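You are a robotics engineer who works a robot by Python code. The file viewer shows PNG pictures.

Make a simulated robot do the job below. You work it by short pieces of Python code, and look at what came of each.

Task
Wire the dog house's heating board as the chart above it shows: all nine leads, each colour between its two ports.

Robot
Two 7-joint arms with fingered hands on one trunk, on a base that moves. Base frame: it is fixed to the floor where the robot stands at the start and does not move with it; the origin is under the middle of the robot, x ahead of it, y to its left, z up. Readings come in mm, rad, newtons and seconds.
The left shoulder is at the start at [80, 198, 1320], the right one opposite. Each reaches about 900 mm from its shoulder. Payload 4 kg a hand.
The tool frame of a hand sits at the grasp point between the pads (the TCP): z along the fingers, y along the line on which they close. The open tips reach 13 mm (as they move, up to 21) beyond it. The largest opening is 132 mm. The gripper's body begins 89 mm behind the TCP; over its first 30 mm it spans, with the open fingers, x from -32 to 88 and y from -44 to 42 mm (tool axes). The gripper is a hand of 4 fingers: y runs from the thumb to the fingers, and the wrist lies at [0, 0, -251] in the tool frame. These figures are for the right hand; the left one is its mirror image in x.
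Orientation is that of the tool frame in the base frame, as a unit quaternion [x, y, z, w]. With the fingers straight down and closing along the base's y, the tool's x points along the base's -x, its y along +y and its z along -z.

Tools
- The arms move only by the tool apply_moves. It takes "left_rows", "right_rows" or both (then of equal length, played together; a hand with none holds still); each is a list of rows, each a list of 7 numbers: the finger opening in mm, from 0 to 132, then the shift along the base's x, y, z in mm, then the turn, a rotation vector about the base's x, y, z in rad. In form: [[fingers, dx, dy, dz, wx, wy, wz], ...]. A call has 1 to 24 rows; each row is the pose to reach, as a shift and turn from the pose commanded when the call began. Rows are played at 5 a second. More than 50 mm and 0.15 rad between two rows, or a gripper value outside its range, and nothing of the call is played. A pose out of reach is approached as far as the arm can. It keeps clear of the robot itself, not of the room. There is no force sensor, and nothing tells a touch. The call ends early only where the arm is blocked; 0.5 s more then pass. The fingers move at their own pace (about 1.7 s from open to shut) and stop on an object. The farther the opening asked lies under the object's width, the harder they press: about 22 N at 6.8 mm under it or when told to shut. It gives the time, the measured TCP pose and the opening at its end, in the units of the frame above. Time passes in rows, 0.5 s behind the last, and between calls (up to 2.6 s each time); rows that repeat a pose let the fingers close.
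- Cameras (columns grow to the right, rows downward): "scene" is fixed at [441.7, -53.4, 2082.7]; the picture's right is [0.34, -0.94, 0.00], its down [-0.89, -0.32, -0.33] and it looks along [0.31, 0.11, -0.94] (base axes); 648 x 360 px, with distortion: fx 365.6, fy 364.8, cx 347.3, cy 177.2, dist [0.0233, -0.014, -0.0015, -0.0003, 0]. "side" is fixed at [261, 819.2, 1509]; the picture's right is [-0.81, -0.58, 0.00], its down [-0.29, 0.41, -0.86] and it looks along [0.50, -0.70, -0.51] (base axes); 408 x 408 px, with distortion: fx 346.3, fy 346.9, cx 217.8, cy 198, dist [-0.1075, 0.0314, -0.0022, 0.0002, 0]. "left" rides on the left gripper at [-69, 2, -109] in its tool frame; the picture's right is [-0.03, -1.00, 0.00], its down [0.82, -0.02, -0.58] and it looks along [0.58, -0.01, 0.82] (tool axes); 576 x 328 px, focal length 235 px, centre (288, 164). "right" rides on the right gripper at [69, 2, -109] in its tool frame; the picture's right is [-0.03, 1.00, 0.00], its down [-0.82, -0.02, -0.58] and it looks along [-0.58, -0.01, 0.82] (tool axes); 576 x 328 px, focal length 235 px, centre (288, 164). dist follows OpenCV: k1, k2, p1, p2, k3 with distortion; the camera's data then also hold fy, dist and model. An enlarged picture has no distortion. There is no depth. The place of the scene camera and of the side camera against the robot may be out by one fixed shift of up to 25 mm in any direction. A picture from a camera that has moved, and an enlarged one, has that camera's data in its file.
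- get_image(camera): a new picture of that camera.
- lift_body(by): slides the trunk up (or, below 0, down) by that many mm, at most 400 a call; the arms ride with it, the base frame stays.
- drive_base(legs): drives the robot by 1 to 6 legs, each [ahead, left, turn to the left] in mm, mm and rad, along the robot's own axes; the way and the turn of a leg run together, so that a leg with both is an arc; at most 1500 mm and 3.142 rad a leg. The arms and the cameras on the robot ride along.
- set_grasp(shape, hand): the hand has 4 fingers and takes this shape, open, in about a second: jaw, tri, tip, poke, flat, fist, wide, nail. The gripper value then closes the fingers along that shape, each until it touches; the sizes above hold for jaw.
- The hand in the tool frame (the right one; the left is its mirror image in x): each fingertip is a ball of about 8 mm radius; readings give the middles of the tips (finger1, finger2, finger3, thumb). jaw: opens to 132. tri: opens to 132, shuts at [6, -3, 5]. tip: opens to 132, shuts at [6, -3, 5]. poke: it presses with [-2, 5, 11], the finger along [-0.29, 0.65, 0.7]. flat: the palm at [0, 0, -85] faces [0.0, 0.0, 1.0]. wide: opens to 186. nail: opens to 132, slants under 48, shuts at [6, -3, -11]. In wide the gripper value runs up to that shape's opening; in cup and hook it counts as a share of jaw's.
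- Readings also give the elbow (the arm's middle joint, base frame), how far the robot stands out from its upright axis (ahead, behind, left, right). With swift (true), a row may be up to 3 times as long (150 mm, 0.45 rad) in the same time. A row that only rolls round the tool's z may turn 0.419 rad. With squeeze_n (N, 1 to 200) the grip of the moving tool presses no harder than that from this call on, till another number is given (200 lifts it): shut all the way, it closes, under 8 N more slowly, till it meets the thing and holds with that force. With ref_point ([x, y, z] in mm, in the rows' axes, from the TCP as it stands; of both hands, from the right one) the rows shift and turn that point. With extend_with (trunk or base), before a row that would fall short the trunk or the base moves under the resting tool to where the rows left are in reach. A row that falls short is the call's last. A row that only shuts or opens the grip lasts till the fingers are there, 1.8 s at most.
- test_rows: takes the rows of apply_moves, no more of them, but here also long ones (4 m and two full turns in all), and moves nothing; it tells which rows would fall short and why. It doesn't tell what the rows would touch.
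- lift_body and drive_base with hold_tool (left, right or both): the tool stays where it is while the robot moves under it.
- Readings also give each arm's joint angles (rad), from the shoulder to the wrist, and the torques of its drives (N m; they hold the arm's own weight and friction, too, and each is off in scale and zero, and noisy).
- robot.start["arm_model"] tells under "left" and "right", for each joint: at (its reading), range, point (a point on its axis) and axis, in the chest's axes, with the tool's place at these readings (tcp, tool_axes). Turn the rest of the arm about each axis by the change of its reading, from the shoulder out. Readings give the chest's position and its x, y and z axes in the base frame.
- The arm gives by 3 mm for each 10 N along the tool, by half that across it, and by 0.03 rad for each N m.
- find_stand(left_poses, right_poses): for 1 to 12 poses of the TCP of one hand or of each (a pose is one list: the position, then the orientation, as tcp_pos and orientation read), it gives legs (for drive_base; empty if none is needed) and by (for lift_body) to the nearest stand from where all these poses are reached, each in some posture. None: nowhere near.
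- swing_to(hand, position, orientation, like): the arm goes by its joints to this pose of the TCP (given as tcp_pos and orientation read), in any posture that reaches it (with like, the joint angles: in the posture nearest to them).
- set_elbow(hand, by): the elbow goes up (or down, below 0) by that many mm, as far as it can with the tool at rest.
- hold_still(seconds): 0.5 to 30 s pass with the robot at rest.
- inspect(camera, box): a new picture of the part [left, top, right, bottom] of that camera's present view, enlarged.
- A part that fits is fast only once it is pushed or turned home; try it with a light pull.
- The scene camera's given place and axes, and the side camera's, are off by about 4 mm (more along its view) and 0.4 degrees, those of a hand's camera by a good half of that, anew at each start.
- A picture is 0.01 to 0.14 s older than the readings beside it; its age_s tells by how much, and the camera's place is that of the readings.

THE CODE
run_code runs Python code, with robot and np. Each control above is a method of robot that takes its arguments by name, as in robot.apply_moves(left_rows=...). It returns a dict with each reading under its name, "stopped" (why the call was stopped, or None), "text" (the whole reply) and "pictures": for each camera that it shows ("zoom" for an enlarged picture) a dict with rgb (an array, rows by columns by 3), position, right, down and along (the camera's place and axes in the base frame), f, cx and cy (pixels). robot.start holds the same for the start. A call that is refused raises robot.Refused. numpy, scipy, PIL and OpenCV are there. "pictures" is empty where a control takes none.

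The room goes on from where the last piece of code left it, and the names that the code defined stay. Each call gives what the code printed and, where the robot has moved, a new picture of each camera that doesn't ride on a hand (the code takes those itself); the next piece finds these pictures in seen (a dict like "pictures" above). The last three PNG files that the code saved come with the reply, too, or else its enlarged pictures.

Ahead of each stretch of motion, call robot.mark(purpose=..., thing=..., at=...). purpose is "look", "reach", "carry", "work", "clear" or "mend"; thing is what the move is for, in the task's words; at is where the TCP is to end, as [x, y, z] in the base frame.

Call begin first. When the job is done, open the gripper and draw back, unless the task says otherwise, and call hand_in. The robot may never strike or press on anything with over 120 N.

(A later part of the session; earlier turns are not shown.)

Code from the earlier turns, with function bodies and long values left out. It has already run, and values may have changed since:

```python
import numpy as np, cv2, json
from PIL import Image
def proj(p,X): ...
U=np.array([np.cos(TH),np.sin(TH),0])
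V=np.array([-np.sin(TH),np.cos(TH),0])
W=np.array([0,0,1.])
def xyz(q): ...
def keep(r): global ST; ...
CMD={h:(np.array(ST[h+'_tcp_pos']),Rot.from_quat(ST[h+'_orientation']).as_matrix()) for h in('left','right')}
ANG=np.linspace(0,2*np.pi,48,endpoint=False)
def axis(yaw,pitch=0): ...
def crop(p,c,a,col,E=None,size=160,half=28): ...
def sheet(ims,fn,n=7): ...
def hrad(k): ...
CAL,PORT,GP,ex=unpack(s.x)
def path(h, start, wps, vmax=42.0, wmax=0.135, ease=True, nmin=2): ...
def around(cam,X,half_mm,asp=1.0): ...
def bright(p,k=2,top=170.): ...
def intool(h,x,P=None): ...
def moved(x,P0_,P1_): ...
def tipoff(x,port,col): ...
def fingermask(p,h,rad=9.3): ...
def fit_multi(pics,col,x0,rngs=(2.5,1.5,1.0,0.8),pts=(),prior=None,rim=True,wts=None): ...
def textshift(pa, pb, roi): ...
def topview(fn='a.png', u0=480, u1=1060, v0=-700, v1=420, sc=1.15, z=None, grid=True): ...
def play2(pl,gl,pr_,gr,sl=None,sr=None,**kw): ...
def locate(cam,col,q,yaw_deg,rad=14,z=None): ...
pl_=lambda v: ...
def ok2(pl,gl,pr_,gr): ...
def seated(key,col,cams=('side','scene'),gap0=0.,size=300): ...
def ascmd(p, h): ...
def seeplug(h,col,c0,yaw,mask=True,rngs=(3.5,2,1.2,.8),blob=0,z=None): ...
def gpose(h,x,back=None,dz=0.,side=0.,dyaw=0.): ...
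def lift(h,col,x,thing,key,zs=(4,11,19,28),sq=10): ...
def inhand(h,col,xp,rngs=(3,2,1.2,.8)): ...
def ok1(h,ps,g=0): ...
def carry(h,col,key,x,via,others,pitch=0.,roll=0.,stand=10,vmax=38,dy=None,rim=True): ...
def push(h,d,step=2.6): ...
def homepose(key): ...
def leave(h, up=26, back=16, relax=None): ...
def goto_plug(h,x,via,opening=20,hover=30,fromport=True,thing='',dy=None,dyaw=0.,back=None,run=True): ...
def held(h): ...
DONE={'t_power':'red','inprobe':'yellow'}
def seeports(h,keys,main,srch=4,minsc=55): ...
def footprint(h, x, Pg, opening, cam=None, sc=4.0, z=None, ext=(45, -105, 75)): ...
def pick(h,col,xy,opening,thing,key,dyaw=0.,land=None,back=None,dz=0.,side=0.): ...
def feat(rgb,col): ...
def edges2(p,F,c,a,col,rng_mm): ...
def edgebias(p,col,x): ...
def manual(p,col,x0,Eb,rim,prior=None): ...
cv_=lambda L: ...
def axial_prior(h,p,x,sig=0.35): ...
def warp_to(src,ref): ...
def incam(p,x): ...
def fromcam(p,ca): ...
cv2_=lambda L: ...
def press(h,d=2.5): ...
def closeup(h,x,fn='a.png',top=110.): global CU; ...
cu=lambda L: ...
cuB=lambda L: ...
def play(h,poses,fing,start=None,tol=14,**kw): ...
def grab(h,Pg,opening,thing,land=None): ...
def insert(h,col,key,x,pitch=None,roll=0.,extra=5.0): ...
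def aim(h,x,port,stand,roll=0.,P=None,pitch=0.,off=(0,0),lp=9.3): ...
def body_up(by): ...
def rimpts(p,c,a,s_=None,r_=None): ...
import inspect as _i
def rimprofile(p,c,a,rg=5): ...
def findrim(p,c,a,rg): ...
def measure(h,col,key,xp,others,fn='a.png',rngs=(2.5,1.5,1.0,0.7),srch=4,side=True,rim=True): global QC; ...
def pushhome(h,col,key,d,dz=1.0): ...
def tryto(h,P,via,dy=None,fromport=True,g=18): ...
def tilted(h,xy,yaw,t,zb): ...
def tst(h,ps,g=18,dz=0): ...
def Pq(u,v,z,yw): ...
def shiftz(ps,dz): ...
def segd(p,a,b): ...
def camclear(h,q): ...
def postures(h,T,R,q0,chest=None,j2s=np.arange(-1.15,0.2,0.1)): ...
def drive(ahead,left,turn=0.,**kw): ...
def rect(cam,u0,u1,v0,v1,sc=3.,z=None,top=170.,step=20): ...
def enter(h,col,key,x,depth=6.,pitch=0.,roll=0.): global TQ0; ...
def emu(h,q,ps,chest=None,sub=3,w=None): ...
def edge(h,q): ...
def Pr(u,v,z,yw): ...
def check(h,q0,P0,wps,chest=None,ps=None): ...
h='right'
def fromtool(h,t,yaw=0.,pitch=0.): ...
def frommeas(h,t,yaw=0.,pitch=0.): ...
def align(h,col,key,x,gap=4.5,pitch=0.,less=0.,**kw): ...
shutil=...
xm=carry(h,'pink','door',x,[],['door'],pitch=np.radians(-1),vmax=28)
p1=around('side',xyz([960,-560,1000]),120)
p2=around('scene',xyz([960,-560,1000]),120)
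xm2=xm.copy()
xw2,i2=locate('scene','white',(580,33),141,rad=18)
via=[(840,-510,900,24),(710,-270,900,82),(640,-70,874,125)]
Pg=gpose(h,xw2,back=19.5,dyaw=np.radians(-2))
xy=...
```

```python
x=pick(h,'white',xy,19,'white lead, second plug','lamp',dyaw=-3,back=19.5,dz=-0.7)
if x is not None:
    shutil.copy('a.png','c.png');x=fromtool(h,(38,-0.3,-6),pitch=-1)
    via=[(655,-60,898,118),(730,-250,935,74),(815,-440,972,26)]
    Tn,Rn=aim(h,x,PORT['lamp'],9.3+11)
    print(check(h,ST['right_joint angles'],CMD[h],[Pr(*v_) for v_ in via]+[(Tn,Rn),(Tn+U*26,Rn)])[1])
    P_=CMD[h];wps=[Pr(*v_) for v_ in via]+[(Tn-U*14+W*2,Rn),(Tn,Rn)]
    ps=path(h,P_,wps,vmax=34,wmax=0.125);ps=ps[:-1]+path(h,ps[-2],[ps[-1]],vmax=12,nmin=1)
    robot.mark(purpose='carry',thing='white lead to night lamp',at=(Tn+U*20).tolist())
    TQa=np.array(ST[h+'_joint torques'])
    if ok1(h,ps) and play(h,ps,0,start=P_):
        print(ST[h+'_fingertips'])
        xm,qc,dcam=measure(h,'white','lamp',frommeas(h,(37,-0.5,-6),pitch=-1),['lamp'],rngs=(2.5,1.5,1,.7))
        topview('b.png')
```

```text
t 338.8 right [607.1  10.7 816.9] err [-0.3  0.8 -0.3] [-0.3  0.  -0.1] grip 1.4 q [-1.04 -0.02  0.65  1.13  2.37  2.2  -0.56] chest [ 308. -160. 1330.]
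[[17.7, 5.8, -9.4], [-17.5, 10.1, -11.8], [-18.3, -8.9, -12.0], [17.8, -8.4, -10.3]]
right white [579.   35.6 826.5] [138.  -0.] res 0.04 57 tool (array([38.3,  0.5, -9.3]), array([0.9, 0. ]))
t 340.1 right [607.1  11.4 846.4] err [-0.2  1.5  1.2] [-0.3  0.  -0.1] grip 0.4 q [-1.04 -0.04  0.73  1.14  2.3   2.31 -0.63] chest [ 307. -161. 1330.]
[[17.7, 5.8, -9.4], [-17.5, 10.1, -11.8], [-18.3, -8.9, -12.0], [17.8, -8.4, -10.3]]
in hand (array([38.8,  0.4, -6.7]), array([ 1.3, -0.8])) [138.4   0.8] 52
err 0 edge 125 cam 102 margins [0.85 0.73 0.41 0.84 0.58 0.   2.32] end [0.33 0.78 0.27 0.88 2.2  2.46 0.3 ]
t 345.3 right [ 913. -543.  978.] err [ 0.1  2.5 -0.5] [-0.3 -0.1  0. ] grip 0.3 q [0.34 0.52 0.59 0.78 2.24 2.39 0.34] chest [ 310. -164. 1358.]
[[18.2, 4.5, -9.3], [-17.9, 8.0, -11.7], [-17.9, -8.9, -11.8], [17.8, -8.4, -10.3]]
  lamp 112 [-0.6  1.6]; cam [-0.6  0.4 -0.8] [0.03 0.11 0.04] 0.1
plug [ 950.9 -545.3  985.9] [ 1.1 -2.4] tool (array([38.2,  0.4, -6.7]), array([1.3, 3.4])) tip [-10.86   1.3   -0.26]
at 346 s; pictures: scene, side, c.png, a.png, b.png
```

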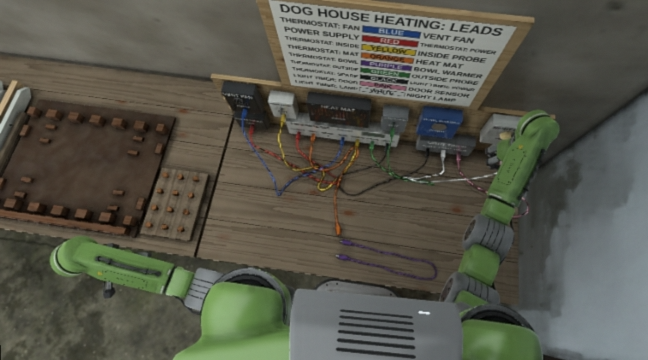

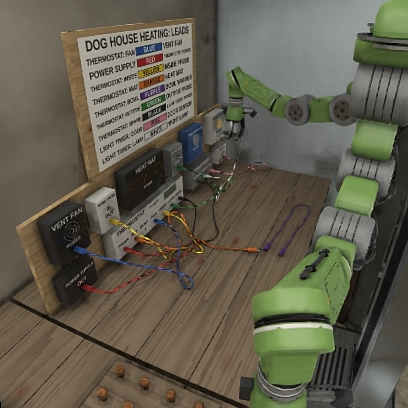

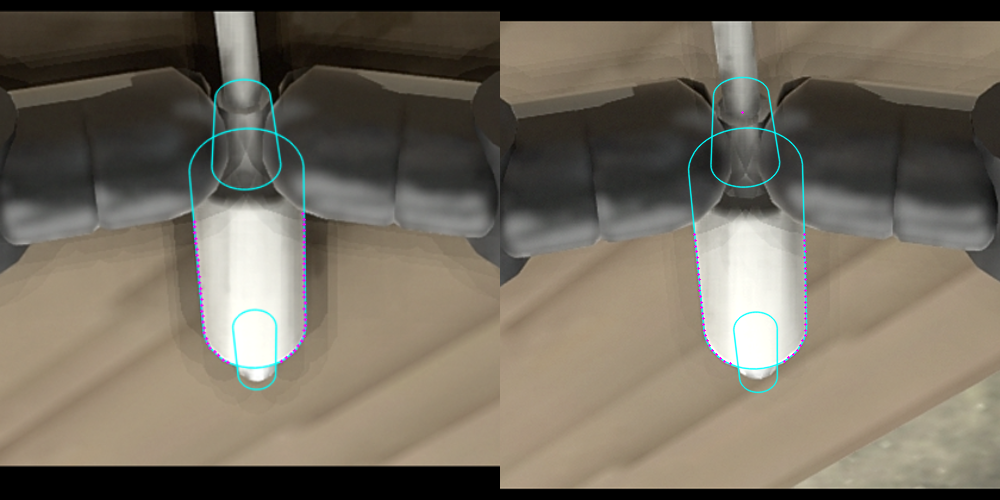

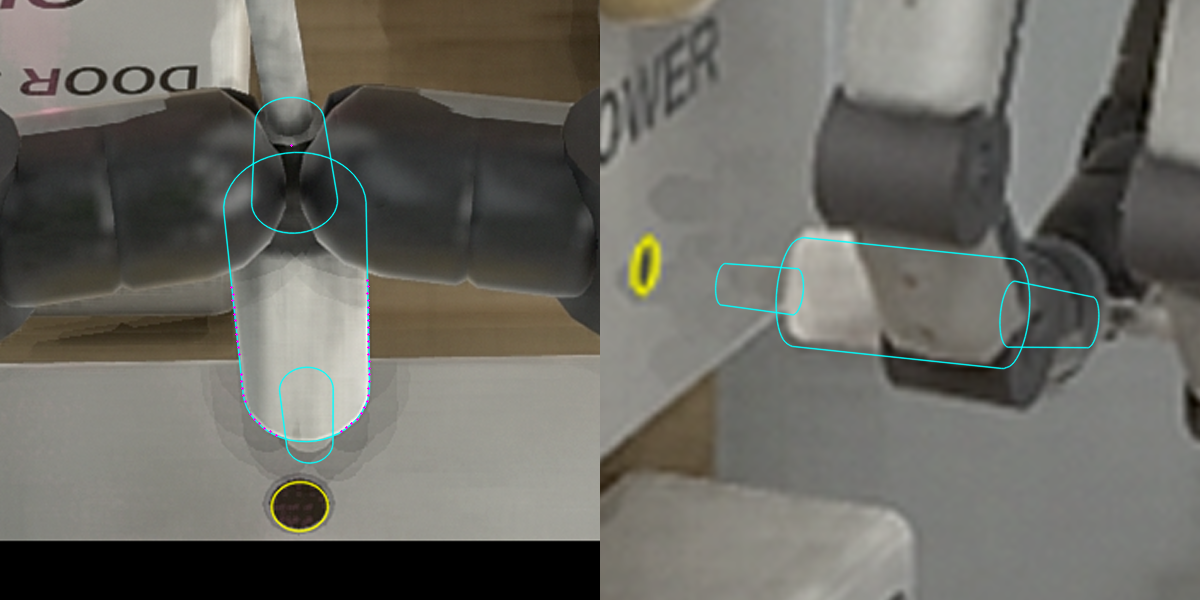

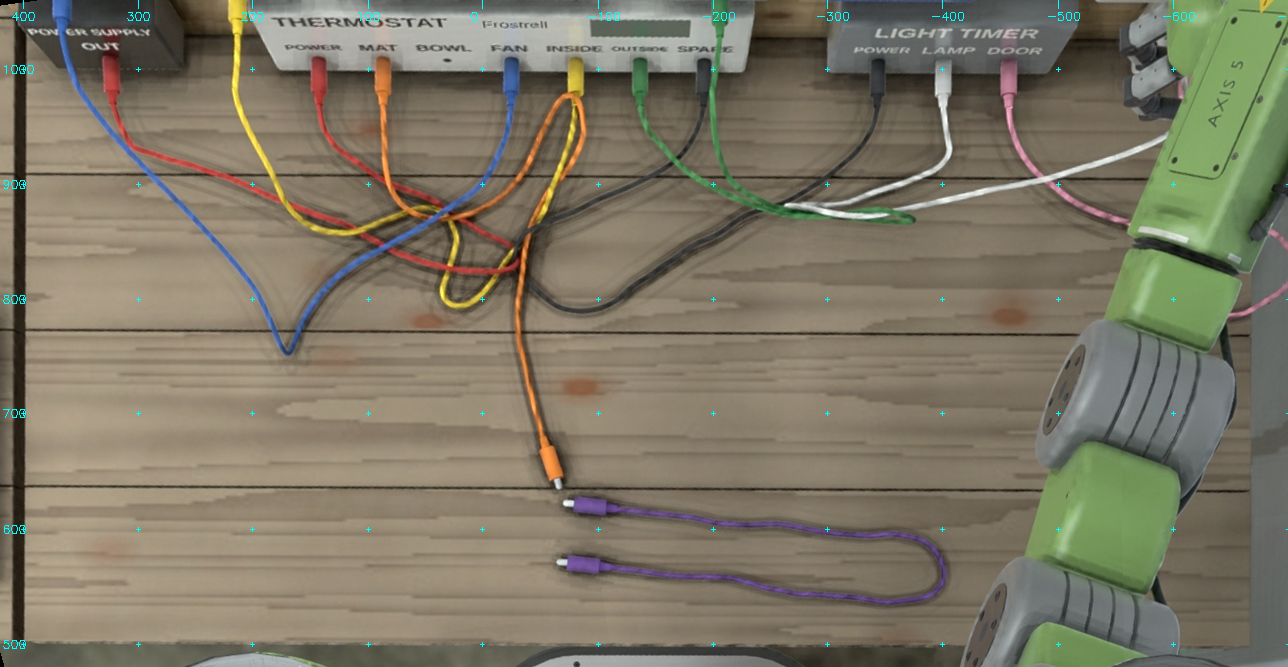

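```python
los=xm[:3]-QC['position'];los/=np.linalg.norm(los)
xm2=xm.copy();xm2[:3]-=los*1.1;print(tipoff(xm2,PORT['lamp'],'white'))
print(insert(h,'white','lamp',xm2,pitch=np.radians(-0.5),extra=5.5))
```

```text
[-11.68   1.32   0.48]
t 347.0 right [ 927.3 -545.   976. ] err [-0.5  0.5 -0. ] [-0.2  0.  -0. ] grip 0.3 q [0.33 0.57 0.52 0.79 2.31 2.31 0.42] chest [ 309. -162. 1356.]
[[18.2, 4.5, -9.3], [-17.9, 8.0, -11.7], [-17.9, -8.9, -11.8], [17.8, -8.4, -10.3]] force [ 4.   0.2 -1.3]
t 348.2 right [ 936.1 -544.2  975.2] err [-3.4  1.3 -1.5] [-0.1  0.  -0.2] grip 0.3 q [0.33 0.63 0.47 0.76 2.34 2.27 0.46] chest [ 306. -162. 1358.]
force [13.5  1.  -0.3]
True
at 348 s; pictures: scene, side, a.png
```

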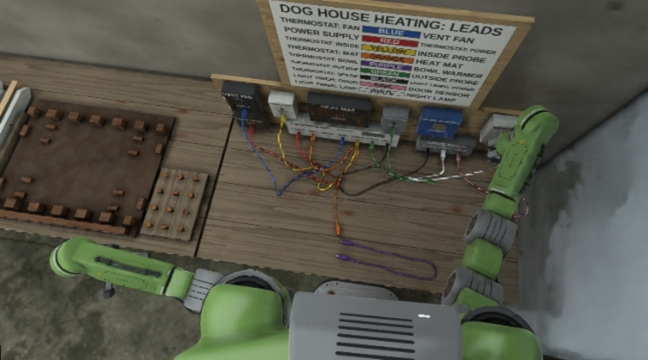

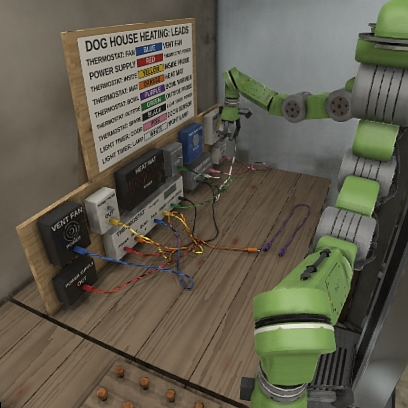

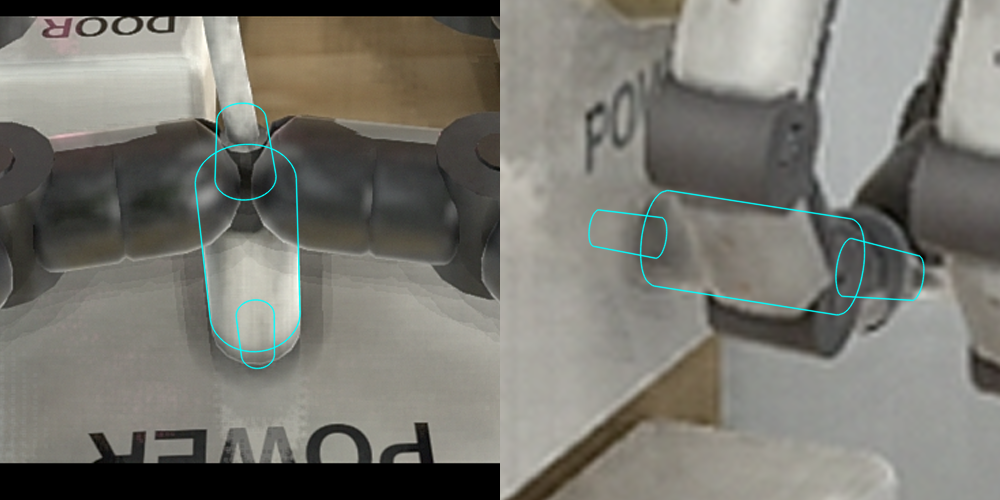

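```python
DONE['lamp']='white'
xu1,i1=locate('scene','purple',(621,-92),84,rad=15);xu2,i2=locate('scene','purple',(570,-86),84,rad=15)
Pg=gpose(h,xu1,back=19.5)
pre,w0=leave(h,up=18,back=34)
wp=[w0,Pr(838,-478,968,22),Pr(725,-285,908,60),(Pg[0]+W*28,Pg[1])]
ps=pre+path(h,pre[-1],wp,vmax=40)
print(len(ps),check(h,ST['right_joint angles'],CMD[h],wp+[Pg])[1])
robot.mark(purpose='clear',thing='white plug just seated',at=w0[0].tolist())
robot.mark(purpose='reach',thing='purple lead, first plug',at=Pg[0].tolist())
if ok1(h,ps+[Pg],18) and play(h,ps,18,start=CMD[h]):
    xy,im=seeplug(h,'purple',xu1[:3],xu1[3],blob=6)
    fp=footprint(h,xy,gpose(h,xy),17)
    sheet([cv2.resize(im,(600,600)),fp],'a.png')
    sheet(seated('lamp','white')+seated('l_lamp','white')+seated('t_outside','green'),'b.png')
```

```text
scene purple [619.9 -92.9 826.4] 83.3 rms 0.08 111
scene purple [568.9 -87.3 826.4] 83.9 rms 0.08 111
19 err 0 edge 129 cam 112 margins [1.08 0.63 0.56 0.72 0.46 0.28 2.56] end [-0.79 -0.42  0.74  1.41  2.4   2.15  0.16]
t 353.1 right [ 616.1 -128.4  847.2] err [0.6 1.7 1.3] [-0.1 -0.2 -0.2] grip 18.9 q [-0.79 -0.44  0.8   1.46  2.31  2.28  0.08] chest [ 307. -161. 1358.]
right purple [619.1 -93.4 826.5] [83. -0.] res 0.02 101 tool (array([36.9,  0.7, 19.4]), array([-0.2,  0. ]))
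lamp white [('side', np.float64(-0.4), [-0.5, 0.0], 76), ('scene', np.float64(-0.4), [-0.6, 0.3], 77)]
l_lamp white [('side', np.float64(-0.6), [-0.8, 0.1], 87), ('scene', np.float64(-0.7), [-0.3, 0.3], 96)]
t_outside green [('side', np.float64(-0.6), [-0.6, 0.0], 105), ('scene', np.float64(-0.3), [-0.0, -1.1], 108)]
at 353 s; pictures: scene, side, a.png, b.png
```

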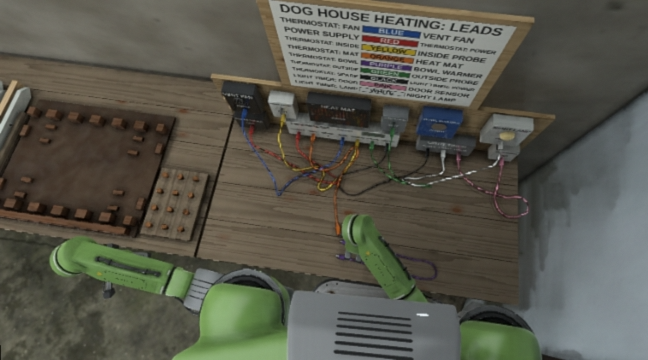

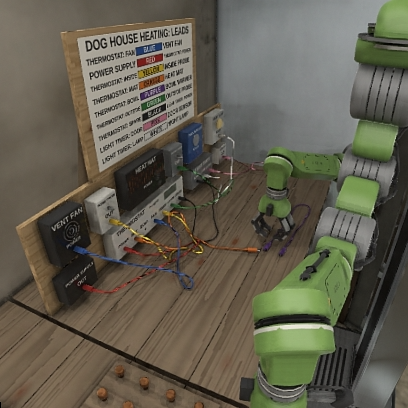

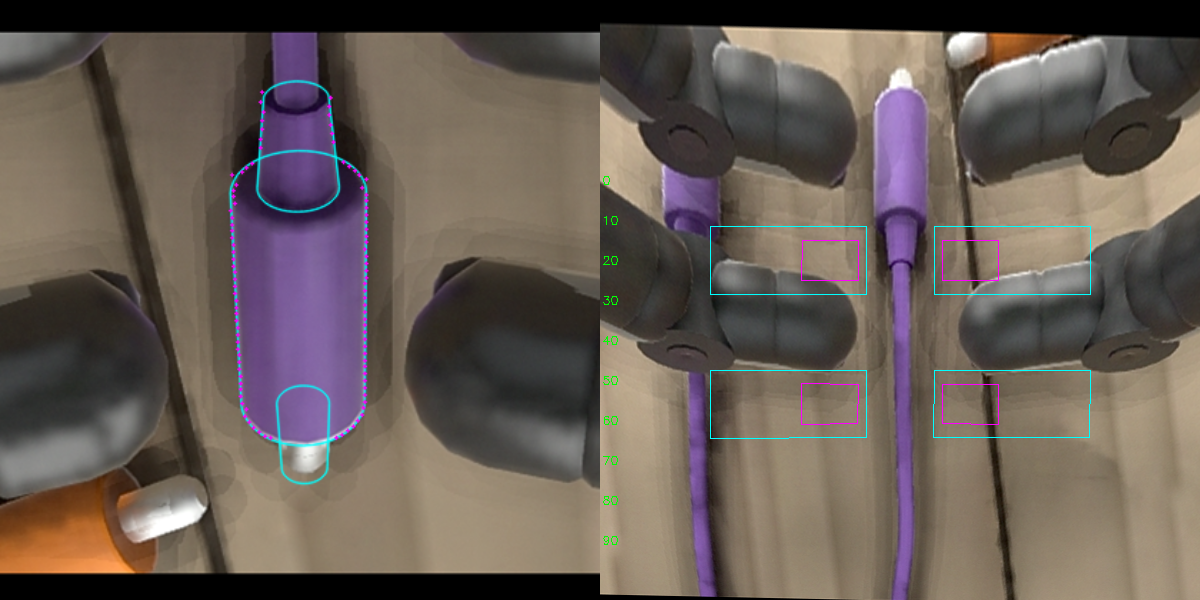

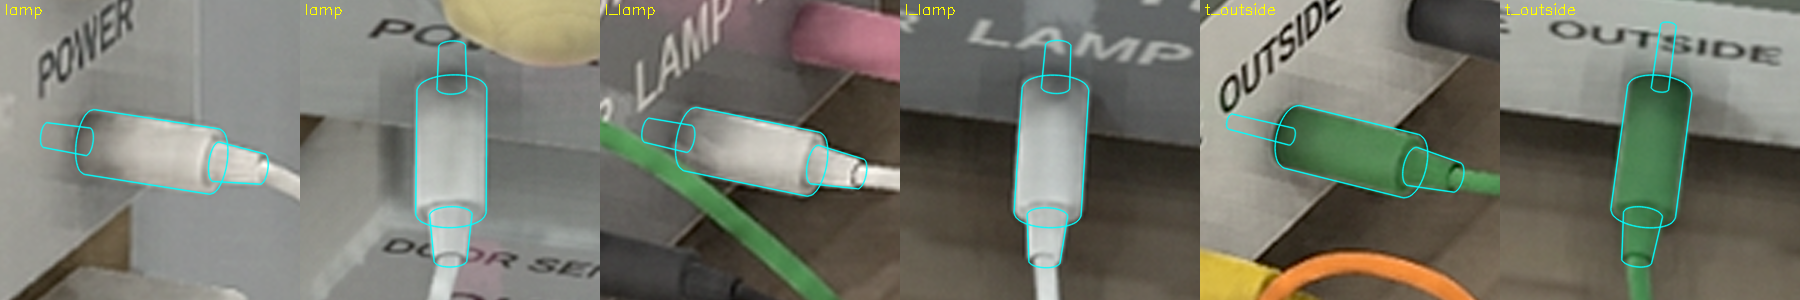

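```python
x=pick(h,'purple',xy,16,'purple lead, first plug','bowl',dyaw=0,back=19.5,dz=-0.7)
Tn,Rn=aim(h,x,PORT['bowl'],9.3+10,pitch=np.radians(-1))
for via in([(690,-200,885,62),(790,-300,945,25)],[(700,-210,875,66),(800,-305,930,36)],[(715,-225,875,70),(815,-310,945,40)]):
    print(check(h,ST['right_joint angles'],CMD[h],[Pr(*v_) for v_ in via]+[(Tn-U*14+W*2,Rn),(Tn,Rn),(Tn+U*26,Rn)])[1])
```

```text
t 355.8 right [ 614.4 -129.9  817.5] err [-0.1  0.7  0.3] [-0.2 -0.3  0. ] grip 0.1 q [-0.79 -0.41  0.71  1.44  2.39  2.16  0.16] chest [ 307. -161. 1358.]
[[17.4, 6.4, -9.6], [-18.2, 7.6, -10.3], [-17.9, -9.5, -10.6], [19.2, -8.1, -10.2]]
right purple [619.7 -92.7 826.6] [83.7 -0. ] res 0.04 59 tool (array([38.2, -0.5, -9.4]), array([0.7, 0. ]))
t 357.1 right [ 614.7 -129.2  844.9] err [ 0.1  1.4 -0.3] [-0.1 -0.2  0.2] grip 0.1 q [-0.79 -0.44  0.79  1.46  2.32  2.27  0.09] chest [ 307. -161. 1358.]
[[17.4, 6.4, -9.6], [-18.1, 7.7, -11.9], [-17.9, -9.5, -10.6], [19.2, -8.1, -10.2]]
in hand (array([37.4, -0.7, -8.9]), array([0.3, 0.8])) [83.3 -0.8] 56
err 0 edge 136 cam 100 margins [1.11 0.71 0.66 0.81 0.55 0.19 2.31] end [-0.04  0.59  0.45  0.85  2.21  2.43  0.69]
err 0 edge 136 cam 102 margins [1.11 0.71 0.71 0.81 0.55 0.23 2.31] end [-0.04  0.59  0.46  0.84  2.21  2.43  0.69]
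err 0 edge 136 cam 102 margins [1.11 0.71 0.68 0.82 0.54 0.22 2.31] end [-0.04  0.6   0.44  0.86  2.21  2.44  0.69]
at 357 s; pictures: scene, side, b.png, a.png
```

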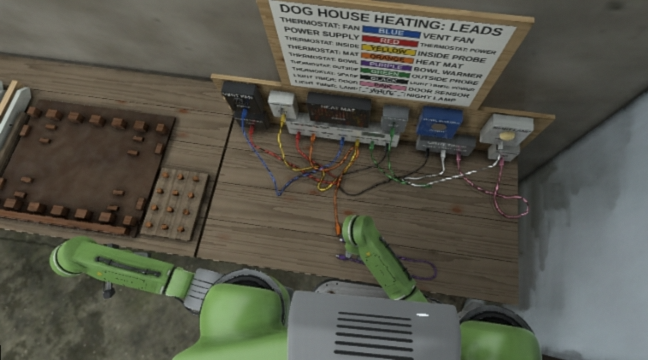

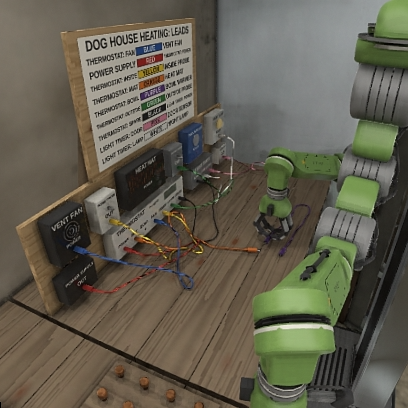

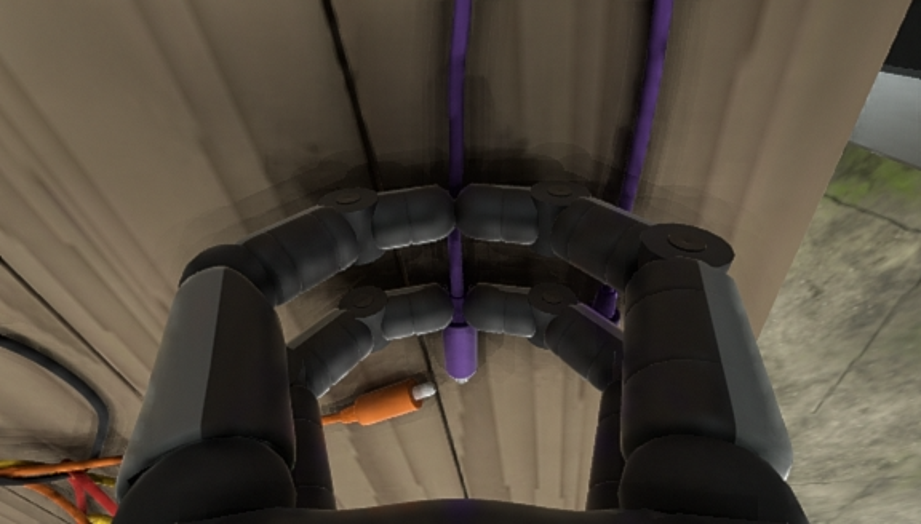

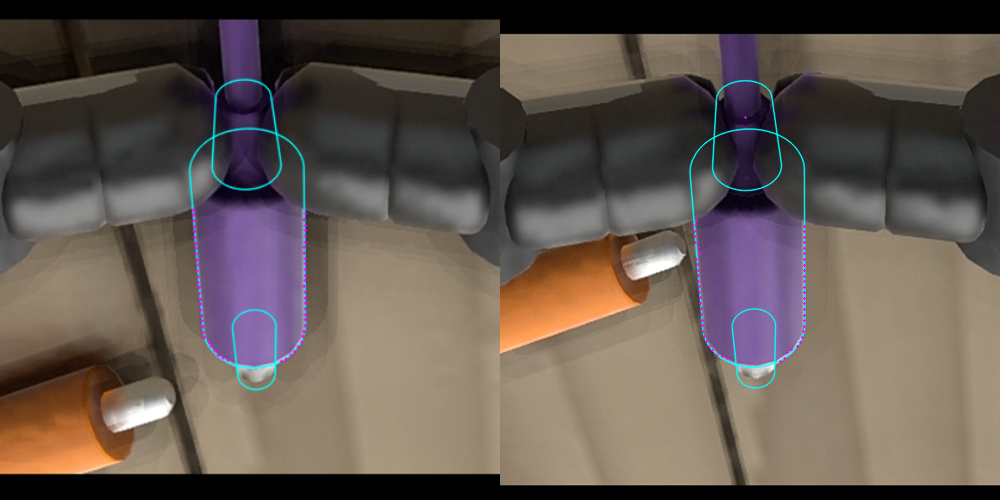

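```python
P_=CMD[h];robot.mark(purpose='carry',thing='purple lead to bowl warmer',at=(Tn+U*19).tolist())
body_up(40);x=moved(x,P_,CMD[h])
via=[(705,-215,905,64),(805,-308,950,32)]
print(check(h,ST['right_joint angles'],CMD[h],[Pr(*v_) for v_ in via]+[(Tn-U*14+W*2,Rn),(Tn,Rn),(Tn+U*26,Rn)])[1])
xm=carry(h,'purple','bowl',x,via,['bowl'],pitch=np.radians(-1),vmax=32)
```

```text
[ 308. -162. 1398.] [array([-2.4,  0.6, -2.1]), array([0.6, 1.6, 0.2])]
err 0 edge 136 cam 111 margins [1.1  0.7  0.77 0.77 0.53 0.39 2.19] end [-0.05  0.57  0.42  0.8   2.33  2.25  0.82]
t 362.7 right [ 916.7 -334.2  976.9] err [1.3 0.9 0.2] [ 0.1 -0.1 -0. ] grip 0.1 q [-0.05  0.42  0.52  0.92  2.26  2.37  0.74] chest [ 309. -161. 1398.]
[[17.4, 6.4, -9.6], [-18.1, 7.7, -11.9], [-18.0, -8.9, -11.5], [19.2, -8.1, -10.2]]
  bowl 97 [1.6 1.7]; cam [-0.6 -1.2 -0.8] [-0.07  0.11 -0.11] 0.1
plug [ 953.4 -336.3  984.8] [-0.1 -9.2] tool (array([37.9, -0.8, -8.1]), array([0.4, 9.1])) tip [-9.73 -0.02 -4.1 ]
at 363 s; pictures: scene, side, a.png
```

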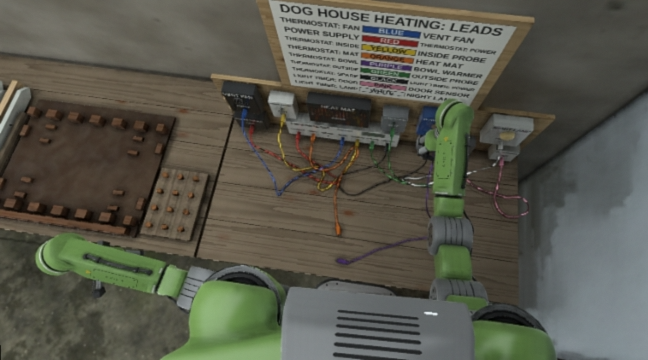

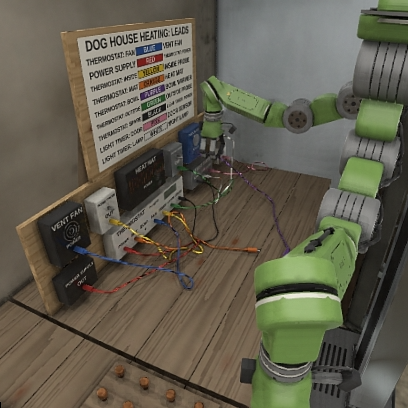

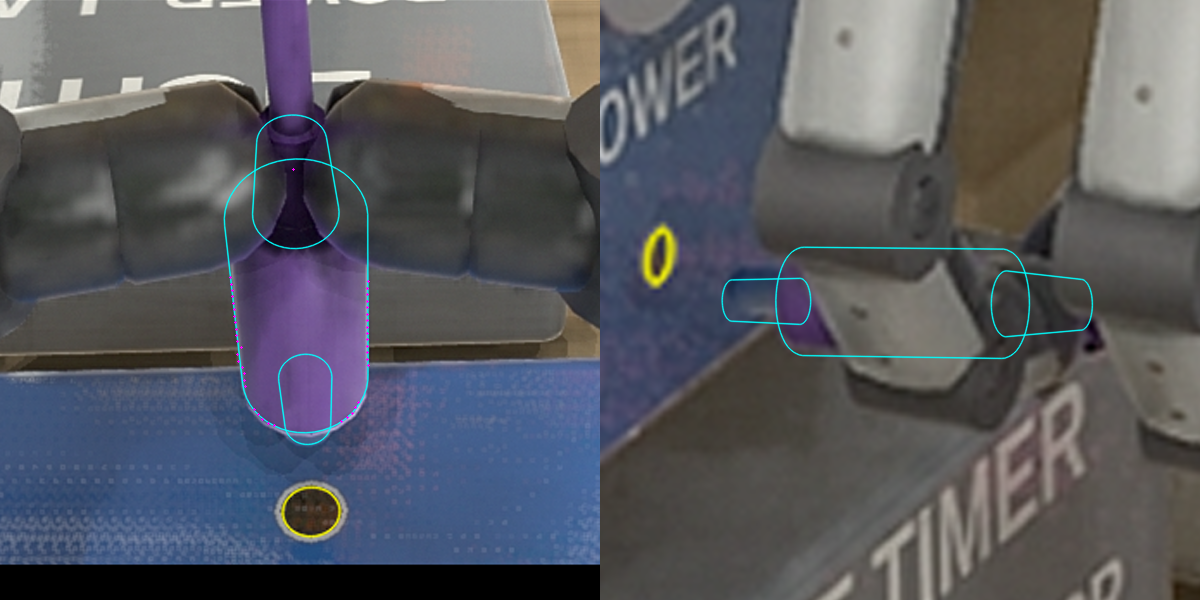

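```python
_feat0=feat
def feat(rgb,col):
    if col!='purple':return _feat0(rgb,col)
    a=cv2.GaussianBlur(rgb.astype(np.float32),(0,0),0.8);R,G,B=a[...,0],a[...,1],a[...,2]
    return np.minimum(B-G,1.8*(R-G))/(R+G+B+25)
x0=frommeas(h,(37.5,-0.5,-7.5),pitch=-2);x0[:3]+=dcam[:3]
ss,v,d,Q=rimprofile(QC,x0[:3],axis(x0[3],x0[4]),5)
print([(round(ss[j],1),round(d[j]*1000)) for j in range(1,len(d)-1) if d[j]>=d[j-1] and d[j]>=d[j+1] and d[j]>0.25*d.max()])
im=cv2.resize(bright(QC,1,130.)[20:130,238:338],None,fx=7,fy=7,interpolation=cv2.INTER_CUBIC)
for s_ in(8,9,10,11,12):
    j=np.argmin(abs(ss-s_));q=(Q[j,2]-[238,20]+.5)*7;cv2.drawMarker(im,(int(q[0]),int(q[1])),(0,255,0),cv2.MARKER_CROSS,5);cv2.putText(im,str(s_),(int(q[0])+130,int(q[1])+4),0,0.4,(0,255,255),1)
Image.fromarray(im).save('b.png')
```

```text
[(np.float64(14.2), 12), (np.float64(13.4), 14), (np.float64(12.5), 10), (np.float64(11.3), 10), (np.float64(10.1), 12), (np.float64(8.6), 5), (np.float64(8.1), 8), (np.float64(5.7), 6)]
at 363 s; pictures: b.png
```

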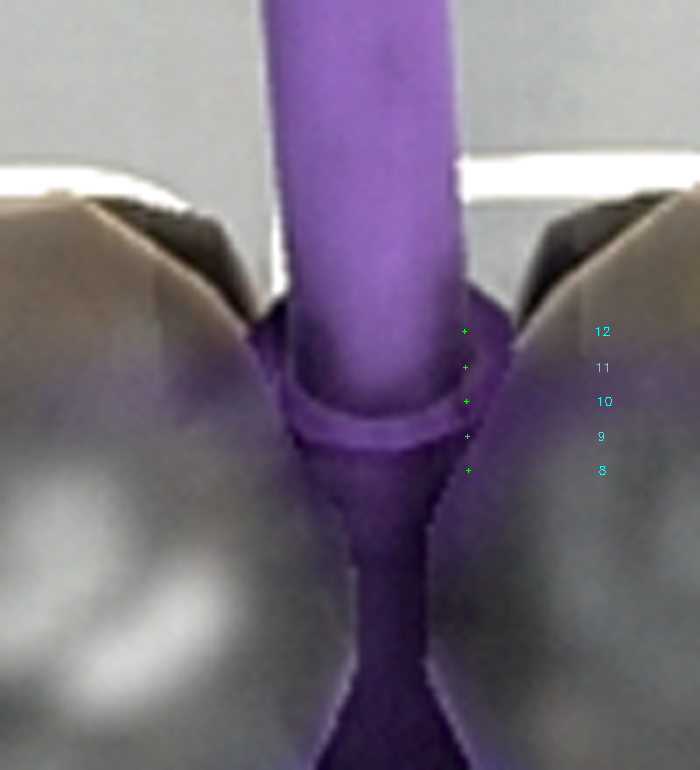

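```python
def refit(h,col,key,x0,rim,side=True,fn='a.png'):
    qc=dict(QC);x,Es=fit_multi([qc],col,x0,rngs=(2,1.2,.8,.6),rim=rim)
    print('plug',np.degrees(x[3:]).round(1),intool(h,x,CMD[h]),tipoff(x,PORT[key],col))
    q2=around('side',x[:3],25);q2['mask']=fingermask(q2,h,8.3);Es=Es+[None]
    if side:
        x2,Es2=fit_multi([qc,q2],col,x,rngs=(1.5,1,.7),rim=rim)
        if len(Es2[1])>5:x,Es=x2,Es2;print('both',np.degrees(x[3:]).round(1),intool(h,x,CMD[h]),tipoff(x,PORT[key],col),len(Es2[1]))
    ims=[]
    for p_,E in zip((qc,q2),Es):
        pb=dict(p_,rgb=bright(p_,1,200.));H=proj(p_,PORT[key]+hrad(key)*(np.outer(np.cos(ANG),V)+np.outer(np.sin(ANG),W)));cv2.polylines(pb['rgb'],[np.int32(H*16)],True,(255,255,0),1,cv2.LINE_AA,4)
        ims.append(crop(pb,x[:3],axis(x[3],x[4]),col,E,600,36 if p_ is q2 else 29))
    sheet(ims,fn);return x
x0=xm.copy();x0[4]=np.radians(-3);x0[2]+=0.5
xm2=refit(h,'purple','bowl',x0,(292.9,83.6))
```

```text
plug [-0.2 -4.3] (array([37.3, -0.8, -8.2]), array([0.3, 4.1])) [-10.13  -0.05  -2.  ]
both [-0.1 -3.8] (array([38.3, -0.9, -7.4]), array([0.5, 3.6])) [-9.12 -0.03 -2.67] 6
at 363 s; pictures: a.png
```

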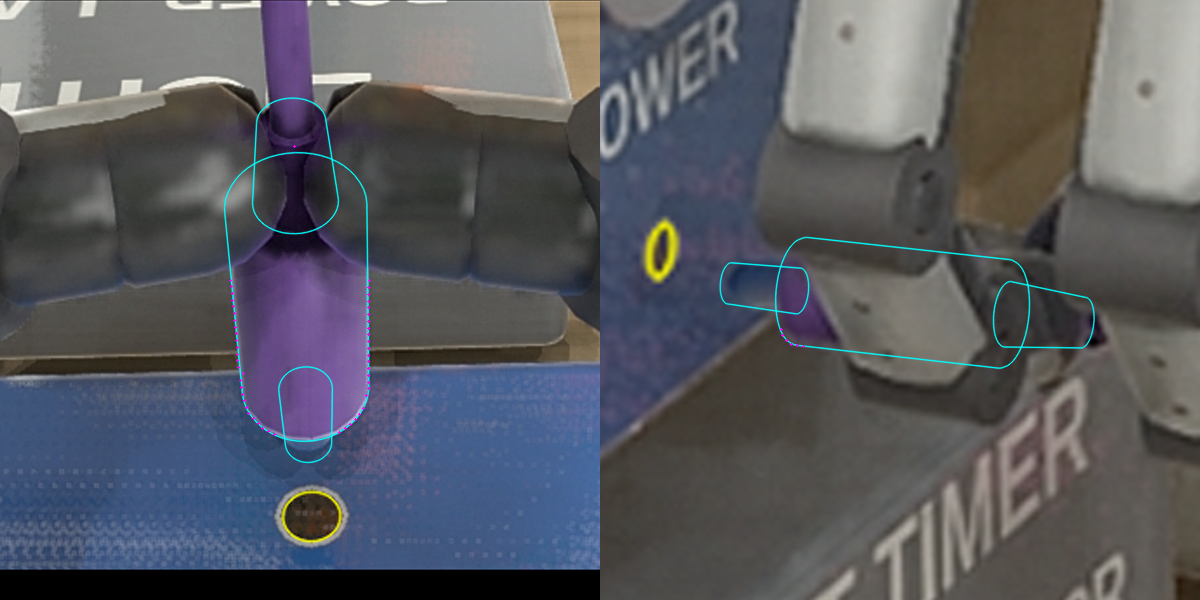

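```python
xm3=xm2.copy();xm3[:3]+=W*0.25-U*0.3
print(insert(h,'purple','bowl',xm3,pitch=np.radians(-0.5),extra=5.5))
```

```text
t 364.2 right [ 927.  -334.3  975.8] err [-1.3  0.6  0.1] [-0.3  0.2  0.3] grip 0.1 q [-0.05  0.43  0.49  0.96  2.3   2.29  0.8 ] chest [ 309. -161. 1398.]
[[17.4, 6.4, -9.6], [-18.1, 7.7, -11.9], [-18.0, -8.9, -11.5], [19.2, -8.1, -10.2]] force [ 2.9  0.7 -1.7]
t 365.6 right [ 936.7 -332.7  975.7] err [-3.4  2.3 -0.7] [-0.2  0.3  0.1] grip 0.1 q [-0.05  0.48  0.45  0.92  2.33  2.25  0.82] chest [ 307. -162. 1398.]
force [9.3 0.3 0.2]
True
at 366 s; pictures: scene, side, a.png
```

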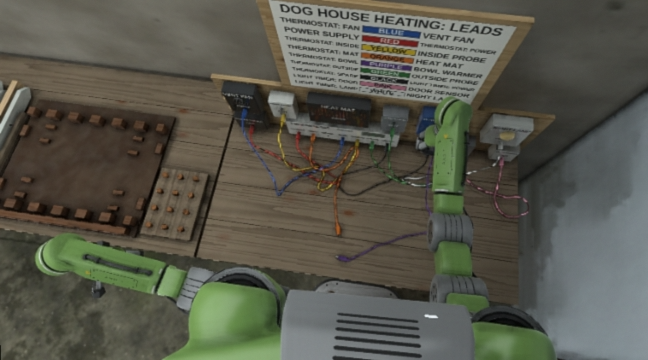

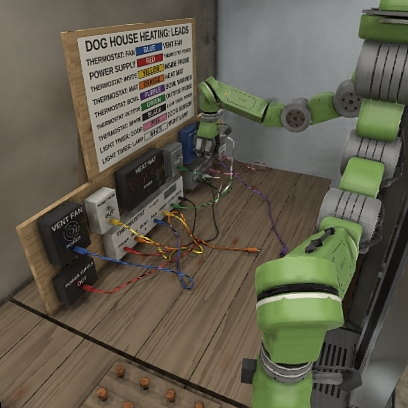

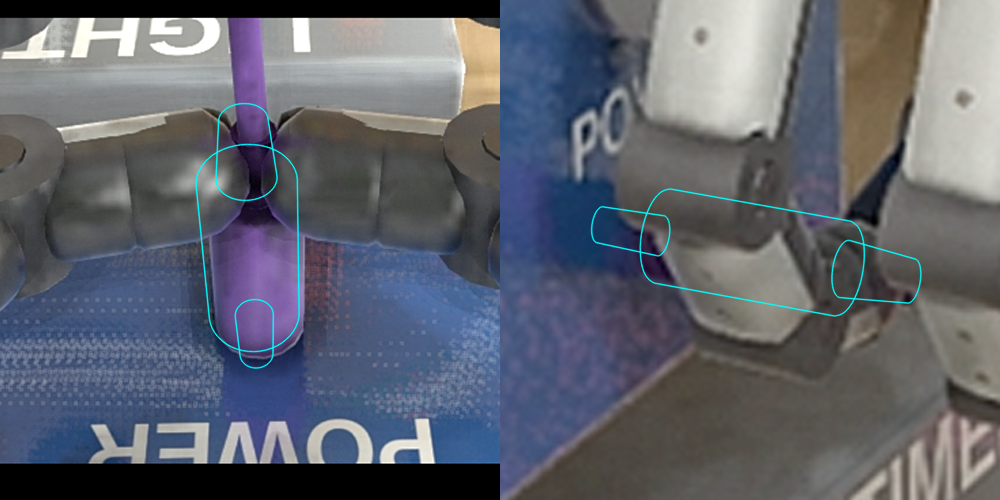

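```python
pa,pb=press(h,2.0)
DONE['bowl']='purple'
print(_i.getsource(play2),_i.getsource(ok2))
topview('a.png')
xu2,i2=locate('scene','purple',(575,-92),105,rad=22);xo1,i3=locate('scene','orange',(657,-58),-160,rad=18);sheet([i2,i3],'b.png')
```

```text
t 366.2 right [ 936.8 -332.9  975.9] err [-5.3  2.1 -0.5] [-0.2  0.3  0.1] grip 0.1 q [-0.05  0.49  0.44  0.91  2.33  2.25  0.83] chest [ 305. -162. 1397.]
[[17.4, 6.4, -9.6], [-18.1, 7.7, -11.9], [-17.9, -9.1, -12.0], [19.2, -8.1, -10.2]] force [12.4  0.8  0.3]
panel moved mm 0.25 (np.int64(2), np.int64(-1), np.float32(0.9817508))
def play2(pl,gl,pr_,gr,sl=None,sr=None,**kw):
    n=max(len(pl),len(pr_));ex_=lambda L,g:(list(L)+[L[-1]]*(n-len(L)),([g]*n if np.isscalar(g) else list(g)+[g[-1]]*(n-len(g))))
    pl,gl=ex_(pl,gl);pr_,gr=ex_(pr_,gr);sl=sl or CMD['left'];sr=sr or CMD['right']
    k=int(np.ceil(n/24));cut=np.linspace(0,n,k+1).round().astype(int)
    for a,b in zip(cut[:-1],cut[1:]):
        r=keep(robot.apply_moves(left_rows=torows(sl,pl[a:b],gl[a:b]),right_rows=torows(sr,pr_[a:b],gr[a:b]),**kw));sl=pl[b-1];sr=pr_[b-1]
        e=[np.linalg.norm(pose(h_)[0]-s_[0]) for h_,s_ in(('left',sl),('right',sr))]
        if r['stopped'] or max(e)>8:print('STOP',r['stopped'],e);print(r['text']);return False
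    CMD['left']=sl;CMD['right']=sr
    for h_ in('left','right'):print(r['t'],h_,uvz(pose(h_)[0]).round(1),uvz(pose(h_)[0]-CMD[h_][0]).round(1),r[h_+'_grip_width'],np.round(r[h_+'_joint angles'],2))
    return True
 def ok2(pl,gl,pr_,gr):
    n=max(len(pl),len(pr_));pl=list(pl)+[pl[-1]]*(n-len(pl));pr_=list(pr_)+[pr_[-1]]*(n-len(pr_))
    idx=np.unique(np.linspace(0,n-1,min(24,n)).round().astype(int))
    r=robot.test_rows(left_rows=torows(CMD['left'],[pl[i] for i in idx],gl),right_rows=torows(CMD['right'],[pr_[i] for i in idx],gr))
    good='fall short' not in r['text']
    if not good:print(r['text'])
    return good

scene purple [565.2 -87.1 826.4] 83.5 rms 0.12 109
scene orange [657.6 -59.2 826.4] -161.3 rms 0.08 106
at 366 s; pictures: scene, side, a.png, b.png
```

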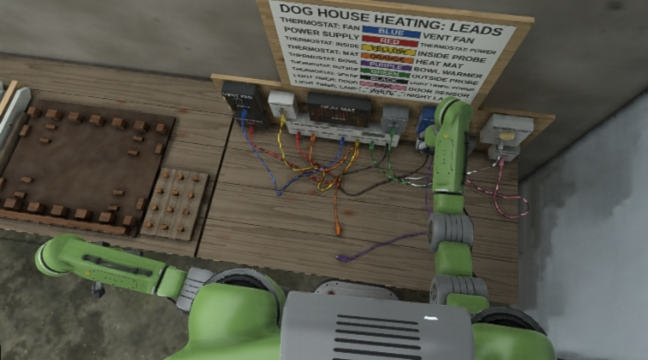

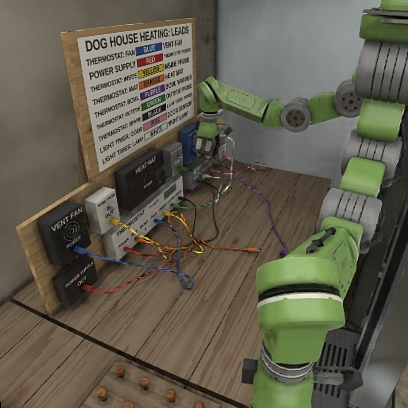

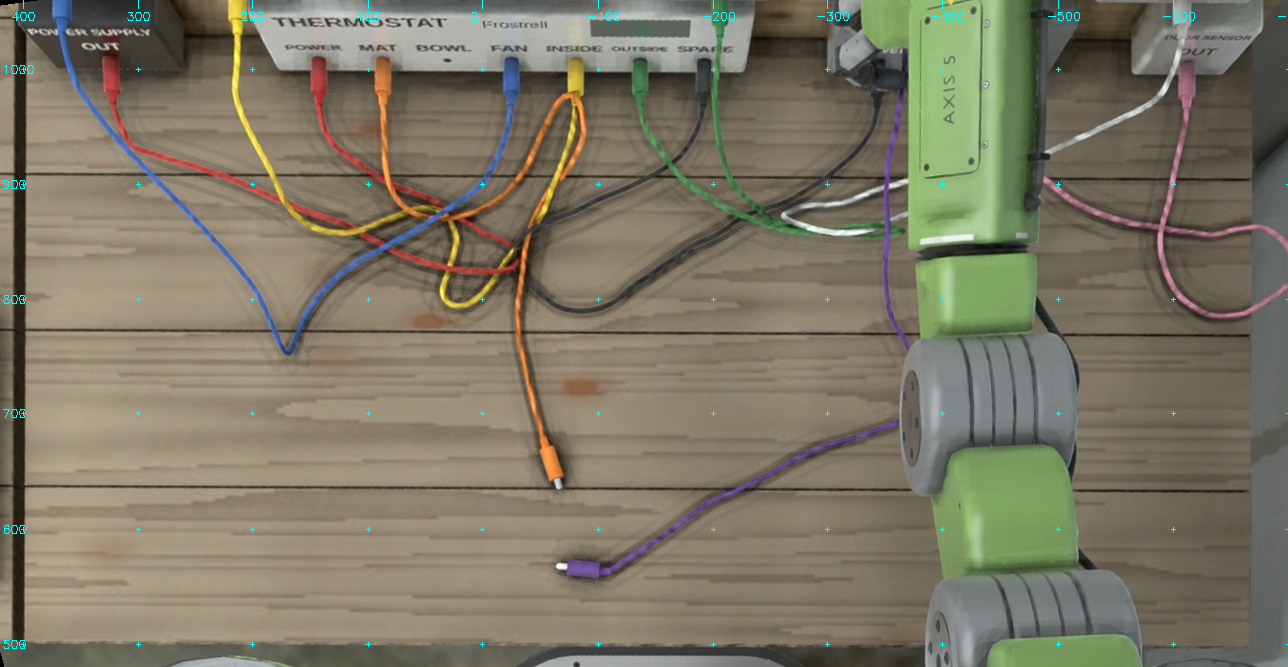

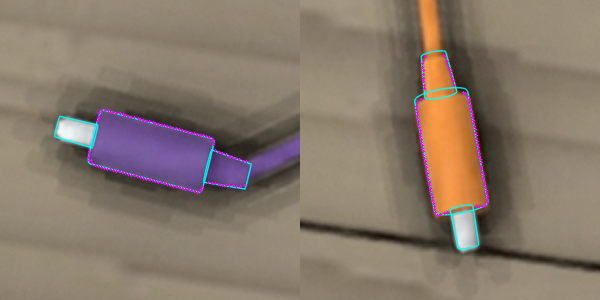

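```python
preR,w0R=leave('right',up=20,back=30)
wR=[w0R,Pr(820,-400,1025,14),Pr(700,-560,1020,32)]
psR=preR+path('right',preR[-1],wR,vmax=32)
print('R',len(psR),check('right',ST['right_joint angles'],CMD['right'],wR)[1])
h='left';Pg=gpose(h,xu2,dyaw=np.radians(20))
wL=[Pq(620,370,950,28),Pq(700,150,895,52),Pq(640,-40,868,84),(Pg[0]+W*28,Pg[1])]
psL=path(h,CMD[h],wL,vmax=42)
print('L',len(psL),check(h,ST['left_joint angles'],CMD[h],wL+[Pg])[1])
q,s=check(h,ST['left_joint angles'],CMD[h],wL+[Pg]);print(check(h,q,Pg,[(Pg[0]+W*28,Pg[1]),Pq(680,-90,885,70),Pq(800,-10,900,28),Pq(885,27,885,2),Pq(912,27,860,0),Pq(942,27,860,0)])[1])
print(ok2(psL+[Pg],28,psR,18))
```

```text
R 14 err 0 edge 77 cam 100 margins [1.31 0.67 0.21 0.88 0.54 0.13 2.19] end [ 0.56 -0.48  1.45  1.02  2.06  2.62 -0.63]
L 20 err 0 edge 76 cam 120 margins [0.44 0.17 0.4  0.91 1.83 0.29 1.31] end [-0.71 -0.92  1.17  1.19  0.54 -1.75  1.49]
err 0 edge 139 cam 135 margins [1.15 0.17 0.38 0.41 2.12 0.72 1.48] end [-0.01  0.68  0.27  0.45  0.51 -1.68 -1.05]
True
at 366 s; pictures: scene, side
```

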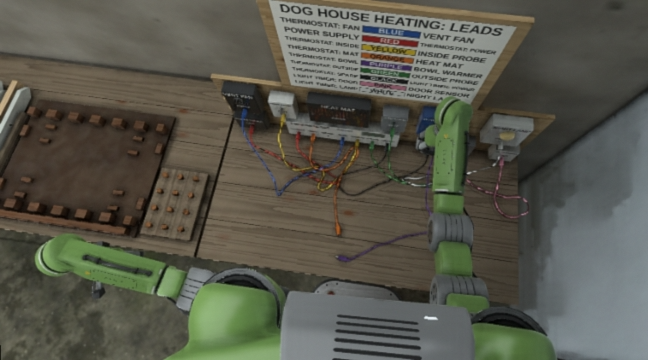

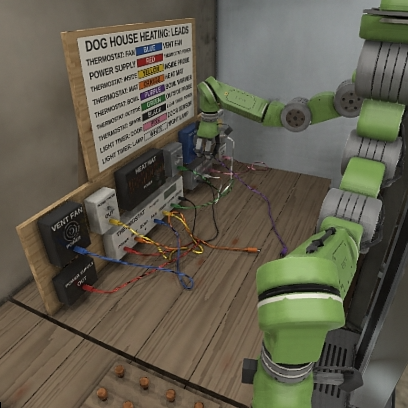

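```python
preR,w0R=leave('right',up=16,back=32)
wR=[w0R,Pr(860,-385,990,18),Pr(715,-555,965,45)]
psR=preR+path('right',preR[-1],wR,vmax=30)
s=check('right',ST['right_joint angles'],CMD['right'],wR)[1];print('R',len(psR),s)
robot.mark(purpose='clear',thing='purple plug just seated',at=wR[-1][0].tolist())
robot.mark(purpose='reach',thing='purple lead, second plug',at=Pg[0].tolist())
if ok2(psL+[Pg],28,psR,18) and play2(psL,[18]*6+[30]*(len(psL)-6),psR,18):
    xy,im=seeplug(h,'purple',xu2[:3],xu2[3],blob=6)
    fp=footprint(h,xy,gpose(h,xy,dyaw=np.radians(20),side=-2),30)
    sheet([cv2.resize(im,(600,600)),fp],'a.png')
    sheet(seated('bowl','purple')+seated('l_power','black'),'b.png')
```

```text
R 15 err 0 edge 89 cam 110 margins [1.34 0.79 0.51 0.88 0.54 0.3  2.19] end [ 0.53 -0.36  1.15  1.12  2.18  2.47 -0.71]
371.7 left [ 565.3 -124.3  843.3] [-1.8  0.2 -2.6] 26.8 [-0.73 -0.93  1.13  1.39  0.62 -1.92  1.59]
371.7 right [ 715.7 -553.3  965.2] [0.7 1.7 0.2] 17.6 [ 0.53 -0.43  1.28  1.06  2.18  2.46 -0.7 ]
left purple [569.8 -84.  826.6] [84.   0.1] res 0.19 80 tool (array([38.7, 12. , 19.3]), array([19.5, -0.1]))
bowl purple [('side', np.float64(-0.4), [-1.1, -0.9], 104), ('scene', np.float64(-0.7), [-1.0, -1.1], 104)]
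l_power black [('side', np.float64(-0.5), [-0.2, 0.1], 61), ('scene', np.float64(-1.0), [-1.1, -0.2], 78)]
at 372 s; pictures: scene, side, a.png, b.png
```

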